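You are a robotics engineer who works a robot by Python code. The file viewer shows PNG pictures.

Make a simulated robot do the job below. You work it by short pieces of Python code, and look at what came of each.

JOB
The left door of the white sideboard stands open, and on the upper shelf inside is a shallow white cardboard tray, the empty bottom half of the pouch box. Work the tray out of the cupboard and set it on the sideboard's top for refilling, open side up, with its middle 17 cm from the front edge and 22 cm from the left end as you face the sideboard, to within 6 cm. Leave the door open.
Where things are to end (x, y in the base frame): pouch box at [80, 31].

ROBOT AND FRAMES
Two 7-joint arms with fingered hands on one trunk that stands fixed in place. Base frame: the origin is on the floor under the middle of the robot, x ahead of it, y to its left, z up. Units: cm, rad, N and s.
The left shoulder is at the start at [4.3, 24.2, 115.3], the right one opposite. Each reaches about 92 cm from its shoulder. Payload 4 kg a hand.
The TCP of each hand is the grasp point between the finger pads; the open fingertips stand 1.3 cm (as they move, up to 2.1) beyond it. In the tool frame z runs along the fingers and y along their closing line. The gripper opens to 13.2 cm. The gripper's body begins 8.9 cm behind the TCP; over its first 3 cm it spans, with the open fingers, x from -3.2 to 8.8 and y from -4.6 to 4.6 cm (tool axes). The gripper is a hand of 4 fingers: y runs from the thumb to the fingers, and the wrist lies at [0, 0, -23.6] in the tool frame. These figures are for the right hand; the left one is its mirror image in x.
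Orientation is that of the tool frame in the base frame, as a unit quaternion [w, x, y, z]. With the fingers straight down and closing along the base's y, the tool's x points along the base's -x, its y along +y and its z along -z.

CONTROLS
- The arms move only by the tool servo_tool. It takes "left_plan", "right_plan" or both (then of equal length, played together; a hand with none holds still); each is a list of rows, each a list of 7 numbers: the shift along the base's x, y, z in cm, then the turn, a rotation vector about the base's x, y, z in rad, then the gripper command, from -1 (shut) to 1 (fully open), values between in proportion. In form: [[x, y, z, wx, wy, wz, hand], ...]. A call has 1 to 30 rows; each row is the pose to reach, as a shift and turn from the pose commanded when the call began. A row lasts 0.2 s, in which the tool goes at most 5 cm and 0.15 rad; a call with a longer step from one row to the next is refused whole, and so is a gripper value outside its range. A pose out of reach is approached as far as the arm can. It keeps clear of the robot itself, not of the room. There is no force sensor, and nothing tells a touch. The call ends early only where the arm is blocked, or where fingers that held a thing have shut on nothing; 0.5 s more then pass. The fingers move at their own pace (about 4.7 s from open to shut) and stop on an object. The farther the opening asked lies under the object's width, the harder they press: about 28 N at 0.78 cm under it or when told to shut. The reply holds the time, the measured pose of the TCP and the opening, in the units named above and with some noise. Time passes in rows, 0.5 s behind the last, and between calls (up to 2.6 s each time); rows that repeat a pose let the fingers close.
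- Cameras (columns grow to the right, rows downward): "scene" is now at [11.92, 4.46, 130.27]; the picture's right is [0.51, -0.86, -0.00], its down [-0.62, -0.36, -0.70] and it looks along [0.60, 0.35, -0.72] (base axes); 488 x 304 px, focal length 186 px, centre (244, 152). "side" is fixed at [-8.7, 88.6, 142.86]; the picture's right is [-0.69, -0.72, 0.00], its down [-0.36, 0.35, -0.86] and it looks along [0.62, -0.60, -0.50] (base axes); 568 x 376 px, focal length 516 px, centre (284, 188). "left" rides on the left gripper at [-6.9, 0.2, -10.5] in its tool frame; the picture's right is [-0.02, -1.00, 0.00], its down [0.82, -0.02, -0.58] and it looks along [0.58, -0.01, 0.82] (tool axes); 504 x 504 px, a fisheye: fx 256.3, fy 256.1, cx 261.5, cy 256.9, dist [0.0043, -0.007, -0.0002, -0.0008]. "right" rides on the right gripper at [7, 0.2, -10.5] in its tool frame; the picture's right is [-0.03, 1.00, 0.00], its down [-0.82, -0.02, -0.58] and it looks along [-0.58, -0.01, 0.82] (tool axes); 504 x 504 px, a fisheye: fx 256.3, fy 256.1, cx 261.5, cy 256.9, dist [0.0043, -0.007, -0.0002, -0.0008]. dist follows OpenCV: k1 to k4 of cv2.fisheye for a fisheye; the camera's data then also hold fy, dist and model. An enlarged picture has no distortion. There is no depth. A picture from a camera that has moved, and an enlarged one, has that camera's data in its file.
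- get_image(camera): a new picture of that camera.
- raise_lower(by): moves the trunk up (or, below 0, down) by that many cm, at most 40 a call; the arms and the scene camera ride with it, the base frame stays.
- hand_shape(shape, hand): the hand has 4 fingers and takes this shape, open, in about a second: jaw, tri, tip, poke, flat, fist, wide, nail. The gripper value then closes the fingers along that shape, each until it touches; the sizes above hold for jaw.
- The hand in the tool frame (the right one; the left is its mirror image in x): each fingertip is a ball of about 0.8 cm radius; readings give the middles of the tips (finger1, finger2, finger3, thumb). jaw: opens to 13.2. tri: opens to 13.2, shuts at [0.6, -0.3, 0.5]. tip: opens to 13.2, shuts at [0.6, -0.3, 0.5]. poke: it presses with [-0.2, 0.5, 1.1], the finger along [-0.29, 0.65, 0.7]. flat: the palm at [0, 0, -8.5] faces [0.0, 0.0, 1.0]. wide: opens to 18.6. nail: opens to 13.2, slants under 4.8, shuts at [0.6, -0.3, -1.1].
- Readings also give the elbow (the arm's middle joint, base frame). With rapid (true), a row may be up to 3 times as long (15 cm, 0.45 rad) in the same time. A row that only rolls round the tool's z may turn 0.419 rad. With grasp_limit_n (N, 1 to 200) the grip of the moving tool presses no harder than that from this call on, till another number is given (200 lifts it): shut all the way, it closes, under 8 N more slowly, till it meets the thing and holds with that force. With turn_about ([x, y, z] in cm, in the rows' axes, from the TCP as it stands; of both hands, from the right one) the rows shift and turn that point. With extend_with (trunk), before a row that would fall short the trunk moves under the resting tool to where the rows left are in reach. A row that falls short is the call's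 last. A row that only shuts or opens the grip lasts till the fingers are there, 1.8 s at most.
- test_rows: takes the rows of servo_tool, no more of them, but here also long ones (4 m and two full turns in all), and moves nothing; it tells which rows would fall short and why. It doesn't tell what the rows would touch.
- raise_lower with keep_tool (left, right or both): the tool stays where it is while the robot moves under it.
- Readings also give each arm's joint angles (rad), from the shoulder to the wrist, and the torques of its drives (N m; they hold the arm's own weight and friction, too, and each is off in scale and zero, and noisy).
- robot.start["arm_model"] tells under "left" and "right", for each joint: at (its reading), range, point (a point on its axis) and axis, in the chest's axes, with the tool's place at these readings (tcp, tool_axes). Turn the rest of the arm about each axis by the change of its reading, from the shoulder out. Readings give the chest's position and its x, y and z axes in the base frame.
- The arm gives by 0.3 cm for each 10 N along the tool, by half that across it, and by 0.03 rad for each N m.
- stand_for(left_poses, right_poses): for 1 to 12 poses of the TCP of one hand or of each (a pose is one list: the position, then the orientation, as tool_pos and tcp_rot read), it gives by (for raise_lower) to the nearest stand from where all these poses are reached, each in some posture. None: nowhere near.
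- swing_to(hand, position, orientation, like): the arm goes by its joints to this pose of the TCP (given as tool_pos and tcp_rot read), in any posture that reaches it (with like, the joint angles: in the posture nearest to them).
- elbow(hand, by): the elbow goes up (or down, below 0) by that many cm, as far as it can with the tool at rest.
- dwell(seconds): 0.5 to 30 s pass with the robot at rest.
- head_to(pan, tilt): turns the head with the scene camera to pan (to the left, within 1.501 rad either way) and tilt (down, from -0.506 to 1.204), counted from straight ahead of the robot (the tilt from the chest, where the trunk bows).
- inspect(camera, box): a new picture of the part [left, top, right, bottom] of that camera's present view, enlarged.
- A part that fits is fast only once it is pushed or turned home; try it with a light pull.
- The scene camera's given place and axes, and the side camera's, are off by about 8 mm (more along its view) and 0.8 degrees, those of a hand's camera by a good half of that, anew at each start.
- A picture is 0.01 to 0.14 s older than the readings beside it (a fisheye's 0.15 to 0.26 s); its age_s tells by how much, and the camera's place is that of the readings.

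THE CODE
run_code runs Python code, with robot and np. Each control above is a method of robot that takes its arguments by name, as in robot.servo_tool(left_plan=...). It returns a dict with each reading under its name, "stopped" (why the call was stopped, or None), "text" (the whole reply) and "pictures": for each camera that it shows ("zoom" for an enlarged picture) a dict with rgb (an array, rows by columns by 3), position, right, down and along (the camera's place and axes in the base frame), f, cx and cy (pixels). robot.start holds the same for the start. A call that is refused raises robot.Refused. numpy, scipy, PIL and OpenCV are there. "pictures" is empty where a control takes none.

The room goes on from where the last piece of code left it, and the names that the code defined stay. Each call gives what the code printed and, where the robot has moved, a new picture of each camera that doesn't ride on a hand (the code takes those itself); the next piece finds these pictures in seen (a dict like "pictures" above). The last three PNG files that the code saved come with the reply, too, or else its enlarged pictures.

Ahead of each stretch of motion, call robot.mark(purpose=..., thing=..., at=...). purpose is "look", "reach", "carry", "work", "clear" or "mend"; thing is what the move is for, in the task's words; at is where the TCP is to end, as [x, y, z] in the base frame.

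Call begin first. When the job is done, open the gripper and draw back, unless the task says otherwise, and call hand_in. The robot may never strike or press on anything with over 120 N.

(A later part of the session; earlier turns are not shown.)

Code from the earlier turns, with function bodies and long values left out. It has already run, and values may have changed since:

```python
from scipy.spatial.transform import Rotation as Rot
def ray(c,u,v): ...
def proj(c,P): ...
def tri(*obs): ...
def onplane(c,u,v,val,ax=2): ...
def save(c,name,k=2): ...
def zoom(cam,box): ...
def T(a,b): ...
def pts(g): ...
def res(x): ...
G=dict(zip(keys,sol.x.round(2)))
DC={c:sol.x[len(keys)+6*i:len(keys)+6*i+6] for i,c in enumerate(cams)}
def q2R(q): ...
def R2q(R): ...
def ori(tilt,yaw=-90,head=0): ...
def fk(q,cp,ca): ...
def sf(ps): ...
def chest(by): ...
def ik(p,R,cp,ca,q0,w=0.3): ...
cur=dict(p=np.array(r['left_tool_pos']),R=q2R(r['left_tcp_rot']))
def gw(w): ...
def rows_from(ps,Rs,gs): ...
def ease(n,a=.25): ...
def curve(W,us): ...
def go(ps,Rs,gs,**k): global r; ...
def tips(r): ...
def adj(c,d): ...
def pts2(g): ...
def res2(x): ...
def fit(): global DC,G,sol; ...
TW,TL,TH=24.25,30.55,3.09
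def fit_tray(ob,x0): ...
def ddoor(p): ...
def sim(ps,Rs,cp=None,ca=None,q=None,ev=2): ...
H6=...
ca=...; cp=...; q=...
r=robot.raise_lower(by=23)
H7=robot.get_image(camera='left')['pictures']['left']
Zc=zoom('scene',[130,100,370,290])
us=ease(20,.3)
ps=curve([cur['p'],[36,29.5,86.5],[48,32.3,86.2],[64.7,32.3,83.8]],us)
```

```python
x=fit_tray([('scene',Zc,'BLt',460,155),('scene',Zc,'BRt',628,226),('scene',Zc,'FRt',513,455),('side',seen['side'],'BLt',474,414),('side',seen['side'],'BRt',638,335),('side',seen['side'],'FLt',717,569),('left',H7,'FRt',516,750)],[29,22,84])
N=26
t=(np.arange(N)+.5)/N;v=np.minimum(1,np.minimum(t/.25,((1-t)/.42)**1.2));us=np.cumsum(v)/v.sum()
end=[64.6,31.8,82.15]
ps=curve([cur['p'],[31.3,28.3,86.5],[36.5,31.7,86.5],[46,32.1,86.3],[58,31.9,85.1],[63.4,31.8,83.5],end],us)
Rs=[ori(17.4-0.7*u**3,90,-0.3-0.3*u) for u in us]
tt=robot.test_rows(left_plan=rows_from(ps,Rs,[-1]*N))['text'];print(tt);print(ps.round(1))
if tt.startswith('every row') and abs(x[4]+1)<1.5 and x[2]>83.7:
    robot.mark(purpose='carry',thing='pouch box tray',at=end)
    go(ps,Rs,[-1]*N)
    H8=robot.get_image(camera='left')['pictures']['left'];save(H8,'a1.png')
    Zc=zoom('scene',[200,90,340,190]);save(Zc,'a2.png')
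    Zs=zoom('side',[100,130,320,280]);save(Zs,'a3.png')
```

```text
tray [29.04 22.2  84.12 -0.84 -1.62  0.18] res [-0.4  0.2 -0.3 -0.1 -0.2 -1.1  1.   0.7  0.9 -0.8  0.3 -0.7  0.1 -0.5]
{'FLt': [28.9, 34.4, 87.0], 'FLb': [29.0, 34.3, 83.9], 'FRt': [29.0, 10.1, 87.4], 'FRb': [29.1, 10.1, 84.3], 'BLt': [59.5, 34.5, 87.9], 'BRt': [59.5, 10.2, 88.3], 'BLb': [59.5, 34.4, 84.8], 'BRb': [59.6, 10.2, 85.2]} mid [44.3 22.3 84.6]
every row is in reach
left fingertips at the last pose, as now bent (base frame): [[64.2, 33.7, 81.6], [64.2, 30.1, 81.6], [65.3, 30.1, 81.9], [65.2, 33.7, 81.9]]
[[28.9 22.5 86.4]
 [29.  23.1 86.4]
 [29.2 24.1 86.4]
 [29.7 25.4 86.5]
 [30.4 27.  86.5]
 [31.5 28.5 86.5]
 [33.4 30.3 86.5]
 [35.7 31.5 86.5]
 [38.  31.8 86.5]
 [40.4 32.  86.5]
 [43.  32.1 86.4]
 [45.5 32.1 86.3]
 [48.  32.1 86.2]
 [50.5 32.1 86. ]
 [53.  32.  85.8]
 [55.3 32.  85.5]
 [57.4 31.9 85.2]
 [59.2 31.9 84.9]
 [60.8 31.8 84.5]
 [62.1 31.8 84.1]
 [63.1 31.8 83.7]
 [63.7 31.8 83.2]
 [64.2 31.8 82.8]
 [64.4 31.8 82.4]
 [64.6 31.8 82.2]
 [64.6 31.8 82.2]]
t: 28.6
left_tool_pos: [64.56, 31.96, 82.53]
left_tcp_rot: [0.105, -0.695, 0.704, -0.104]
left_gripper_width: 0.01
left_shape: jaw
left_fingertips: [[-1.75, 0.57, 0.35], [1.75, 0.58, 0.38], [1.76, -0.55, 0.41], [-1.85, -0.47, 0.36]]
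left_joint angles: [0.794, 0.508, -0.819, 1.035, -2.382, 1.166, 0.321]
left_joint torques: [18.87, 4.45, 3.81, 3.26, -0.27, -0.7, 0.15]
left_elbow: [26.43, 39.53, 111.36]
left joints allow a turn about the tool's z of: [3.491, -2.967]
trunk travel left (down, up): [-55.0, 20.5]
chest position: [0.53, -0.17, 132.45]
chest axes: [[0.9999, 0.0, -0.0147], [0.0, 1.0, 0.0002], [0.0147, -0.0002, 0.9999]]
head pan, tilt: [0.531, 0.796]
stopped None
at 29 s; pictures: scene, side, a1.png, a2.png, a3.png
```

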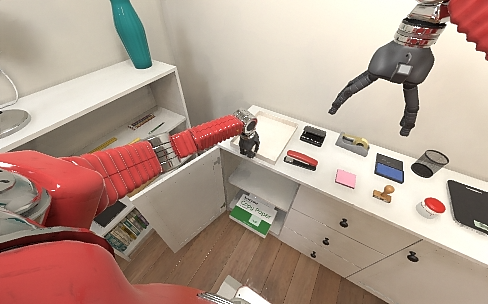

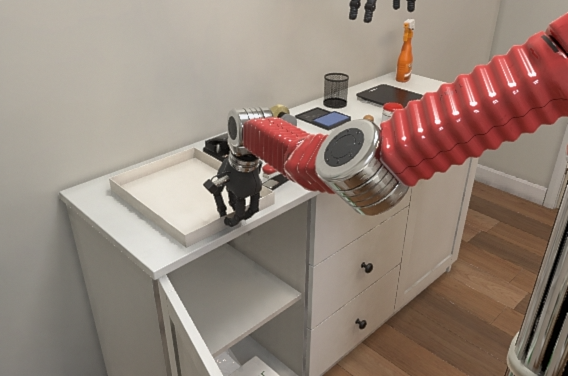

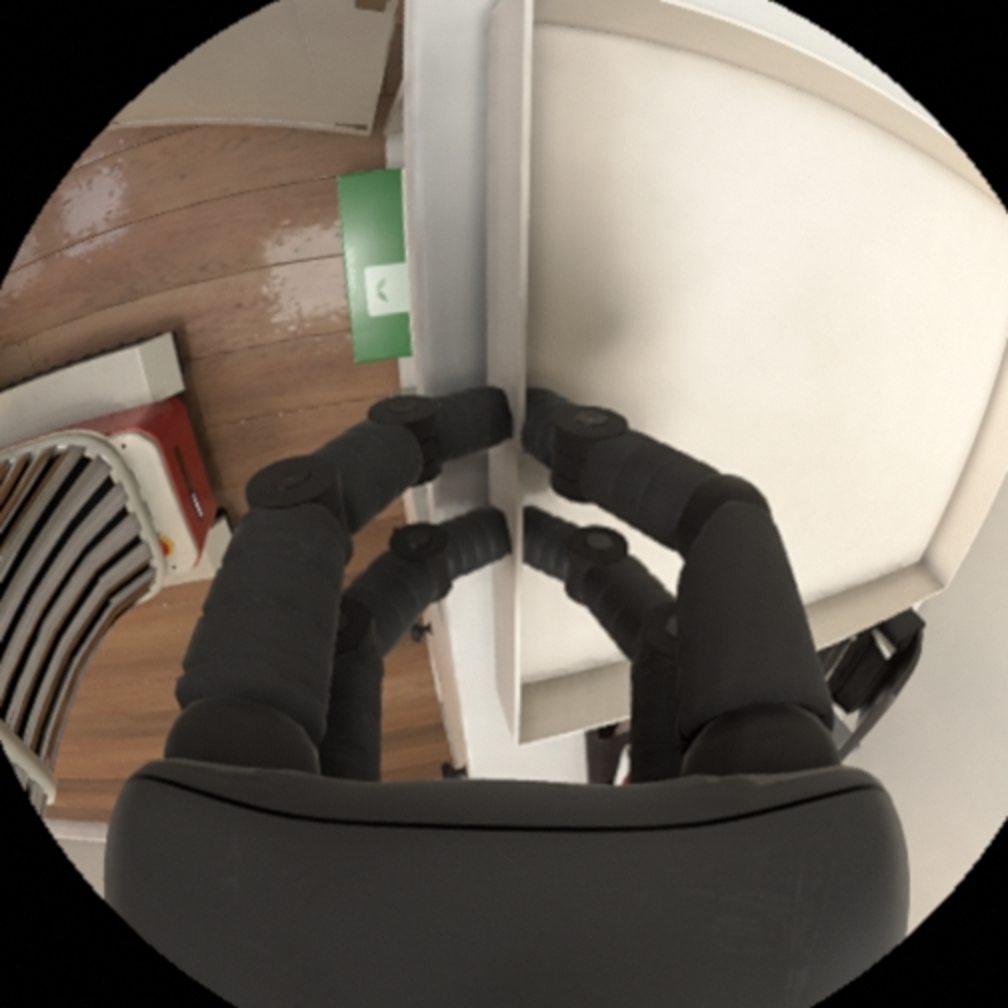

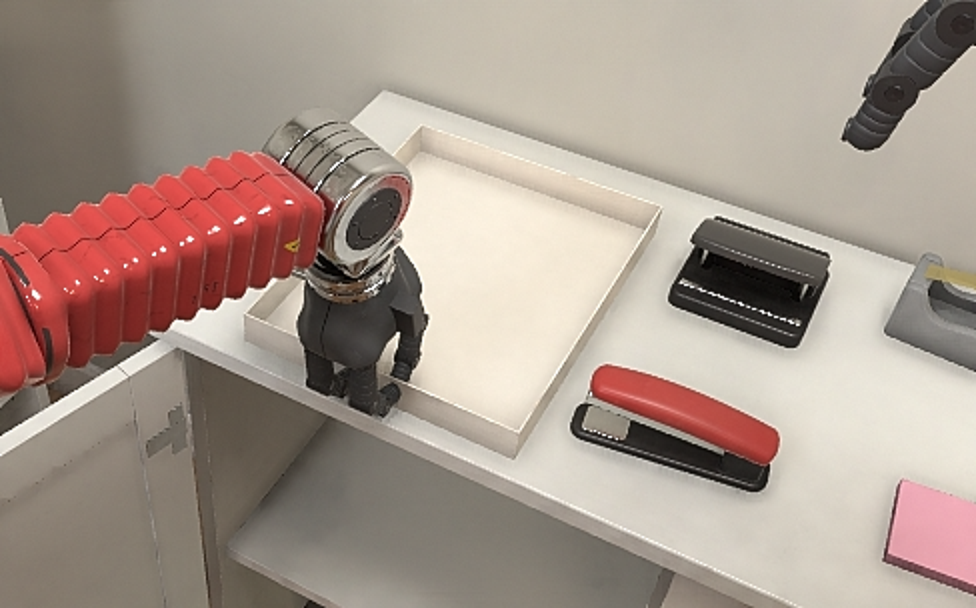

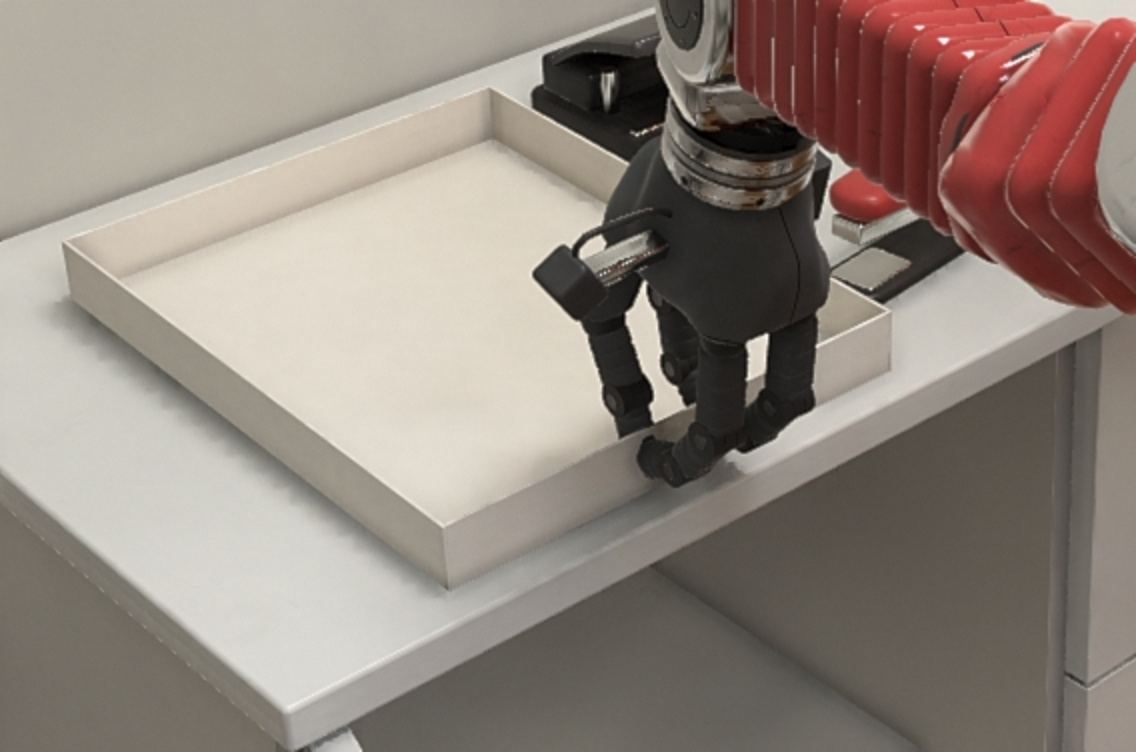

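```python
x=fit_tray([('scene',Zc,'BLt',421,125),('scene',Zc,'BRt',663,207),('scene',Zc,'FRt',519,436),('scene',Zc,'FLt',243,315),('side',Zs,'BLt',62,241),('side',Zs,'BRt',489,87),('side',Zs,'FLt',444,528),('side',Zs,'FRt',892,310),('side',Zs,'FLb',448,590),('left',H8,'FRt',519,744),('left',H8,'BRt',948,587)],[65,32,80])
```

```text
tray [ 6.486e+01  3.177e+01  8.006e+01 -7.000e-02 -1.510e+00  2.000e-02] res [-0.4 -0.1 -1.2 -0.6  0.7 -2.1  1.7 -0.2  0.8  0.1 -0.1 -0.8 -0.1 -0.2
 -1.8  0.7  0.8 -0.2 -1.7 -0.1 -1.  -0.2]
{'FLt': [64.8, 43.9, 83.1], 'FLb': [64.9, 43.9, 80.0], 'FRt': [64.8, 19.7, 83.2], 'FRb': [64.9, 19.6, 80.1], 'BLt': [95.3, 43.9, 83.9], 'BRt': [95.3, 19.7, 84.0], 'BLb': [95.4, 43.9, 80.9], 'BRb': [95.4, 19.7, 80.9]} mid [80.1 31.8 80.5]
at 29 s; pictures: none, as the robot has not moved
```

```python
p0=cur['p'].copy()
robot.mark(purpose='carry',thing='pouch box tray',at=list(map(float,p0)))
go([p0]*3,[ori(a,90,-0.6) for a in(16.0,15.0,14.3)],[-1]*3)
robot.mark(purpose='clear',thing='pouch box tray',at=[52,32,96])
us=ease(14,.35)
ps=[p0]+list(curve([p0,p0+[-0.5,0,4.5],[60.5,31.9,92],[52,32,96]],us))
gs=[gw(3)]+[gw(3+10.2*(i+1)/14) for i in range(14)]
go(ps,[cur['R']]*15,gs)
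Zc=zoom('scene',[200,90,340,190]);save(Zc,'a2.png')
Zs=zoom('side',[100,130,320,280]);save(Zs,'a3.png')
```

```text
t: 29.4
left_tool_pos: [64.74, 31.91, 82.47]
left_tcp_rot: [0.093, -0.697, 0.705, -0.09]
left_gripper_width: 0.01
left_shape: jaw
left_fingertips: [[-1.75, 0.57, 0.35], [1.75, 0.58, 0.38], [1.76, -0.55, 0.41], [-1.85, -0.47, 0.36]]
left_joint angles: [0.82, 0.489, -0.822, 0.988, -2.365, 1.196, 0.297]
left_joint torques: [17.84, 3.91, 3.66, 2.56, 0.0, -0.48, 0.07]
left_elbow: [27.26, 38.66, 111.9]
left joints allow a turn about the tool's z of: [3.491, -2.967]
trunk travel left (down, up): [-55.0, 20.5]
chest position: [0.42, -0.02, 132.44]
chest axes: [[0.9999, 0.0, -0.0152], [0.0, 1.0, 0.0001], [0.0152, -0.0001, 0.9999]]
head pan, tilt: [0.531, 0.796]
stopped None
t: 33.9
left_tool_pos: [52.04, 32.2, 96.06]
left_tcp_rot: [0.089, -0.698, 0.705, -0.089]
left_gripper_width: 9.19
left_shape: jaw
left_fingertips: [[-1.83, 5.71, 0.48], [1.72, 5.73, 0.52], [1.75, -5.72, 0.54], [-1.91, -5.78, 0.51]]
left_joint angles: [0.667, 0.876, -0.723, 1.831, -2.232, 1.552, 0.642]
left_joint torques: [15.1, 7.61, 7.0, 3.06, -0.06, -0.5, 0.06]
left_elbow: [18.96, 50.4, 114.75]
left joints allow a turn about the tool's z of: [3.84, -2.967]
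trunk travel left (down, up): [-55.0, 20.5]
chest position: [0.44, -0.01, 132.44]
chest axes: [[0.9999, 0.0, -0.0153], [0.0, 1.0, 0.0], [0.0153, 0.0, 0.9999]]
head pan, tilt: [0.531, 0.796]
stopped None
at 34 s; pictures: scene, side, a2.png, a3.png
```

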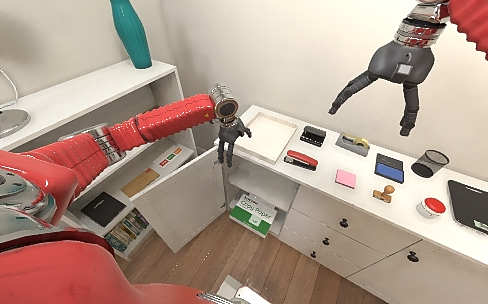

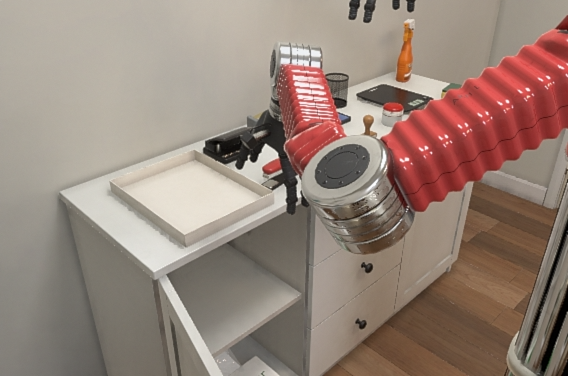

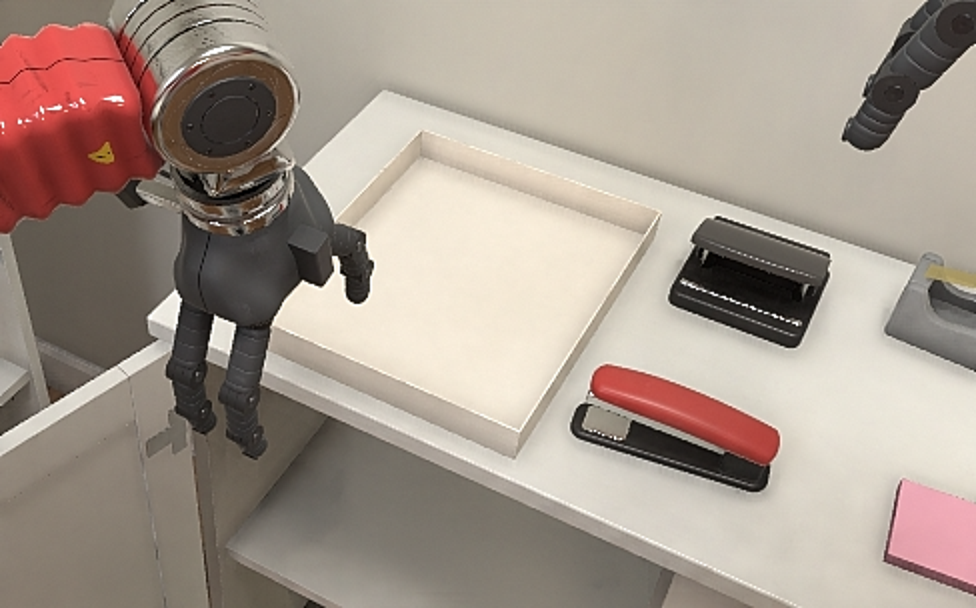

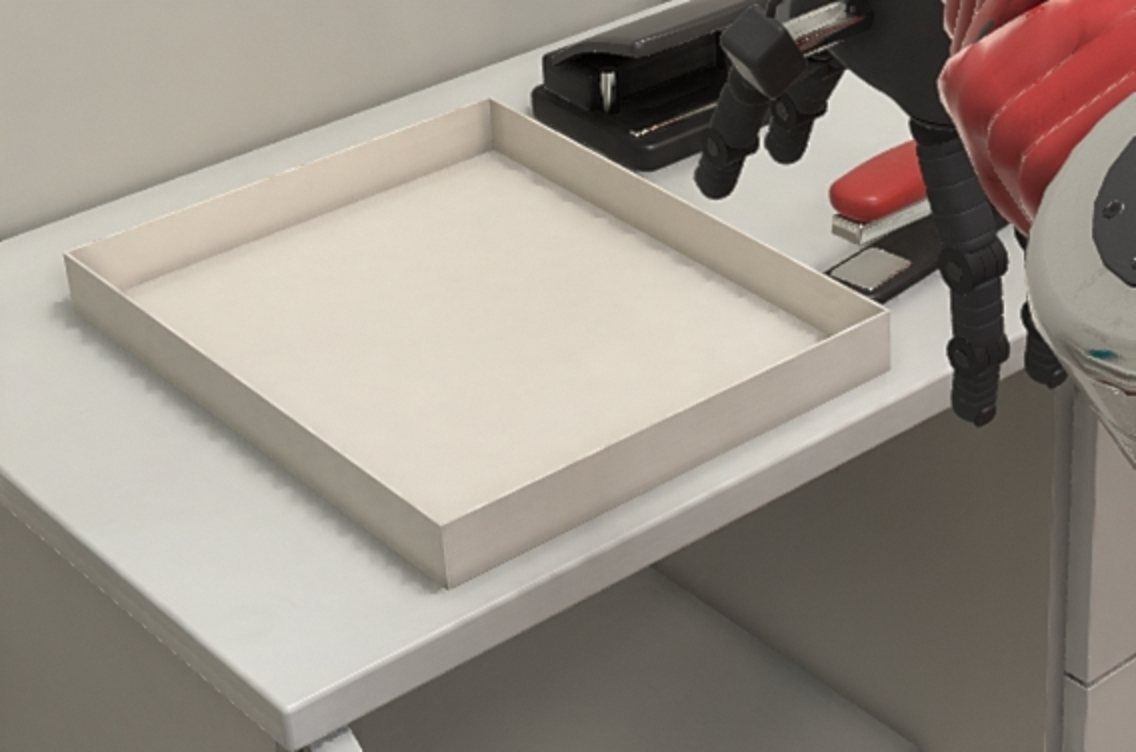

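```python
x=fit_tray([('scene',Zc,'BLt',421,130),('scene',Zc,'BRt',662,213),('scene',Zc,'FRt',519,435),('side',Zs,'BLt',64,253),('side',Zs,'BRt',489,98),('side',Zs,'FLt',442,528),('side',Zs,'FRt',891,310),('side',Zs,'FLb',447,590)],[65,32,80])
m=x[:3]+Rot.from_euler('xyz',x[3:],degrees=True).apply([TL/2,0,0])
print('from front',m[0]-G['xf'],'from left',G['yl']-m[1])
c=adj(Zc,DC['scene']);print('stapler L',onplane(c,570/2,430/2,80.07),'punch FL',onplane(c,668/2,303/2,80.07))
print('door corner now (123,201)? predicted',proj(adj(seen['scene'],DC['scene']),[[G['dx'],G['dy'],G['dz']],[G['dx'],G['dy'],G['dzb']]]))
save(seen['scene'],'a1.png',3)
```

```text
tray [ 6.480e+01  3.183e+01  8.007e+01  2.000e-02 -2.200e-01 -1.400e-01] res [-0.3  0.  -1.3 -0.5  0.4 -1.6  1.  -0.   0.8 -0.3 -0.1 -0.4 -1.5  1.2
  0.9  0. ]
{'FLt': [64.8, 44.0, 83.2], 'FLb': [64.8, 44.0, 80.1], 'FRt': [64.8, 19.7, 83.2], 'FRb': [64.8, 19.7, 80.1], 'BLt': [95.4, 43.9, 83.3], 'BRt': [95.3, 19.6, 83.3], 'BLb': [95.4, 43.9, 80.2], 'BRb': [95.3, 19.6, 80.2]} mid [80.1 31.8 80.1]
from front 17.225473793974892 from left 20.932669556560644
stapler L [69.66 17.18 80.07] punch FL [87.77 15.48 80.07]
door corner now (123,201)? predicted [[130.81692854 201.09581429]
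 [175.05129697 253.06886205]]
at 34 s; pictures: a1.png
```

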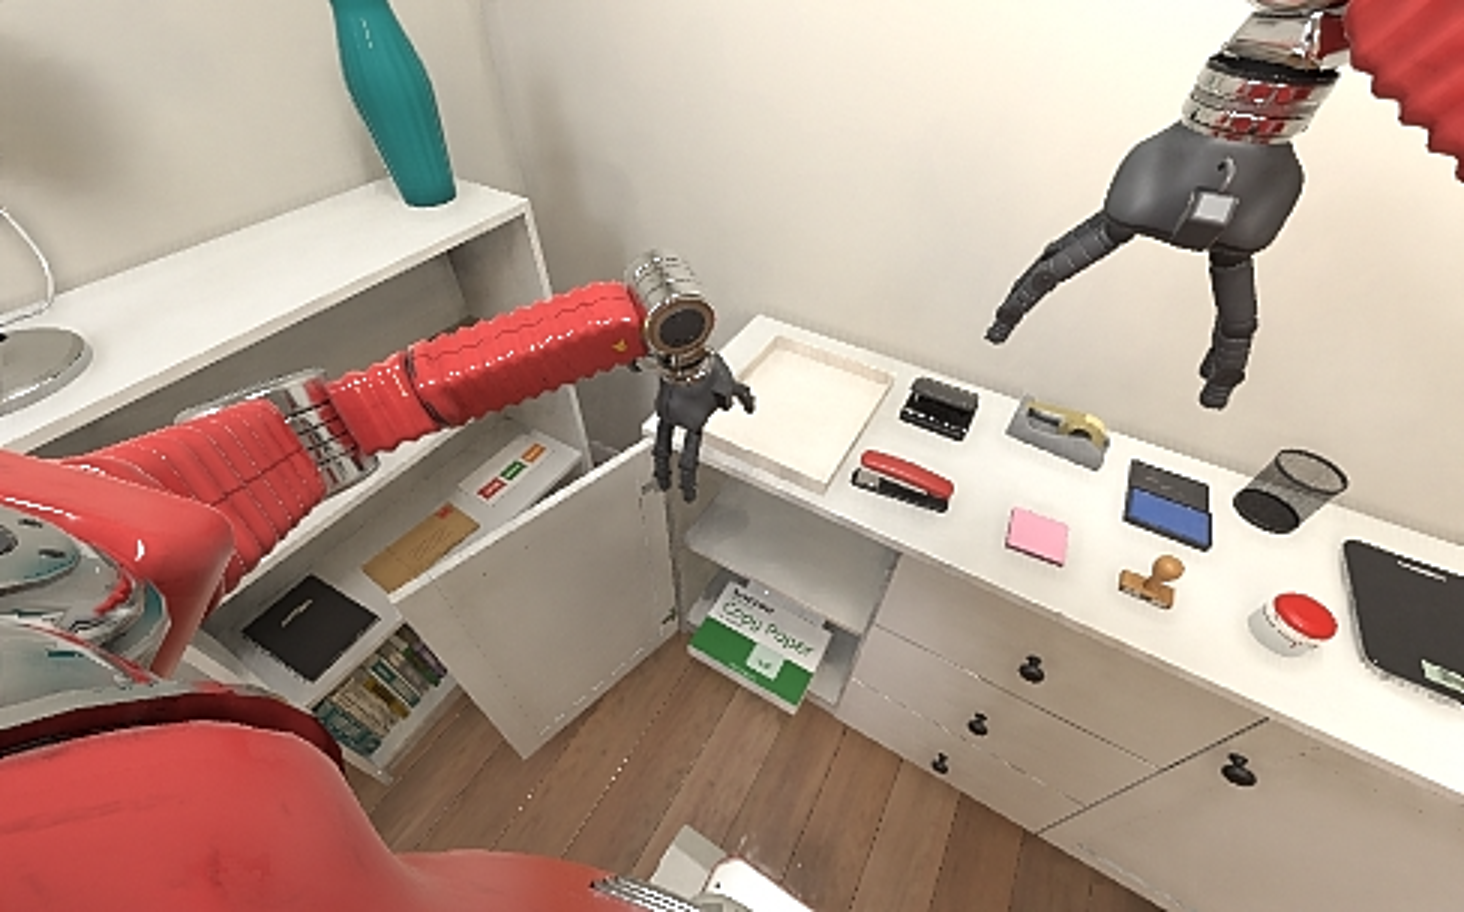

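Request:
hand_in()

```text
Handed in.
```

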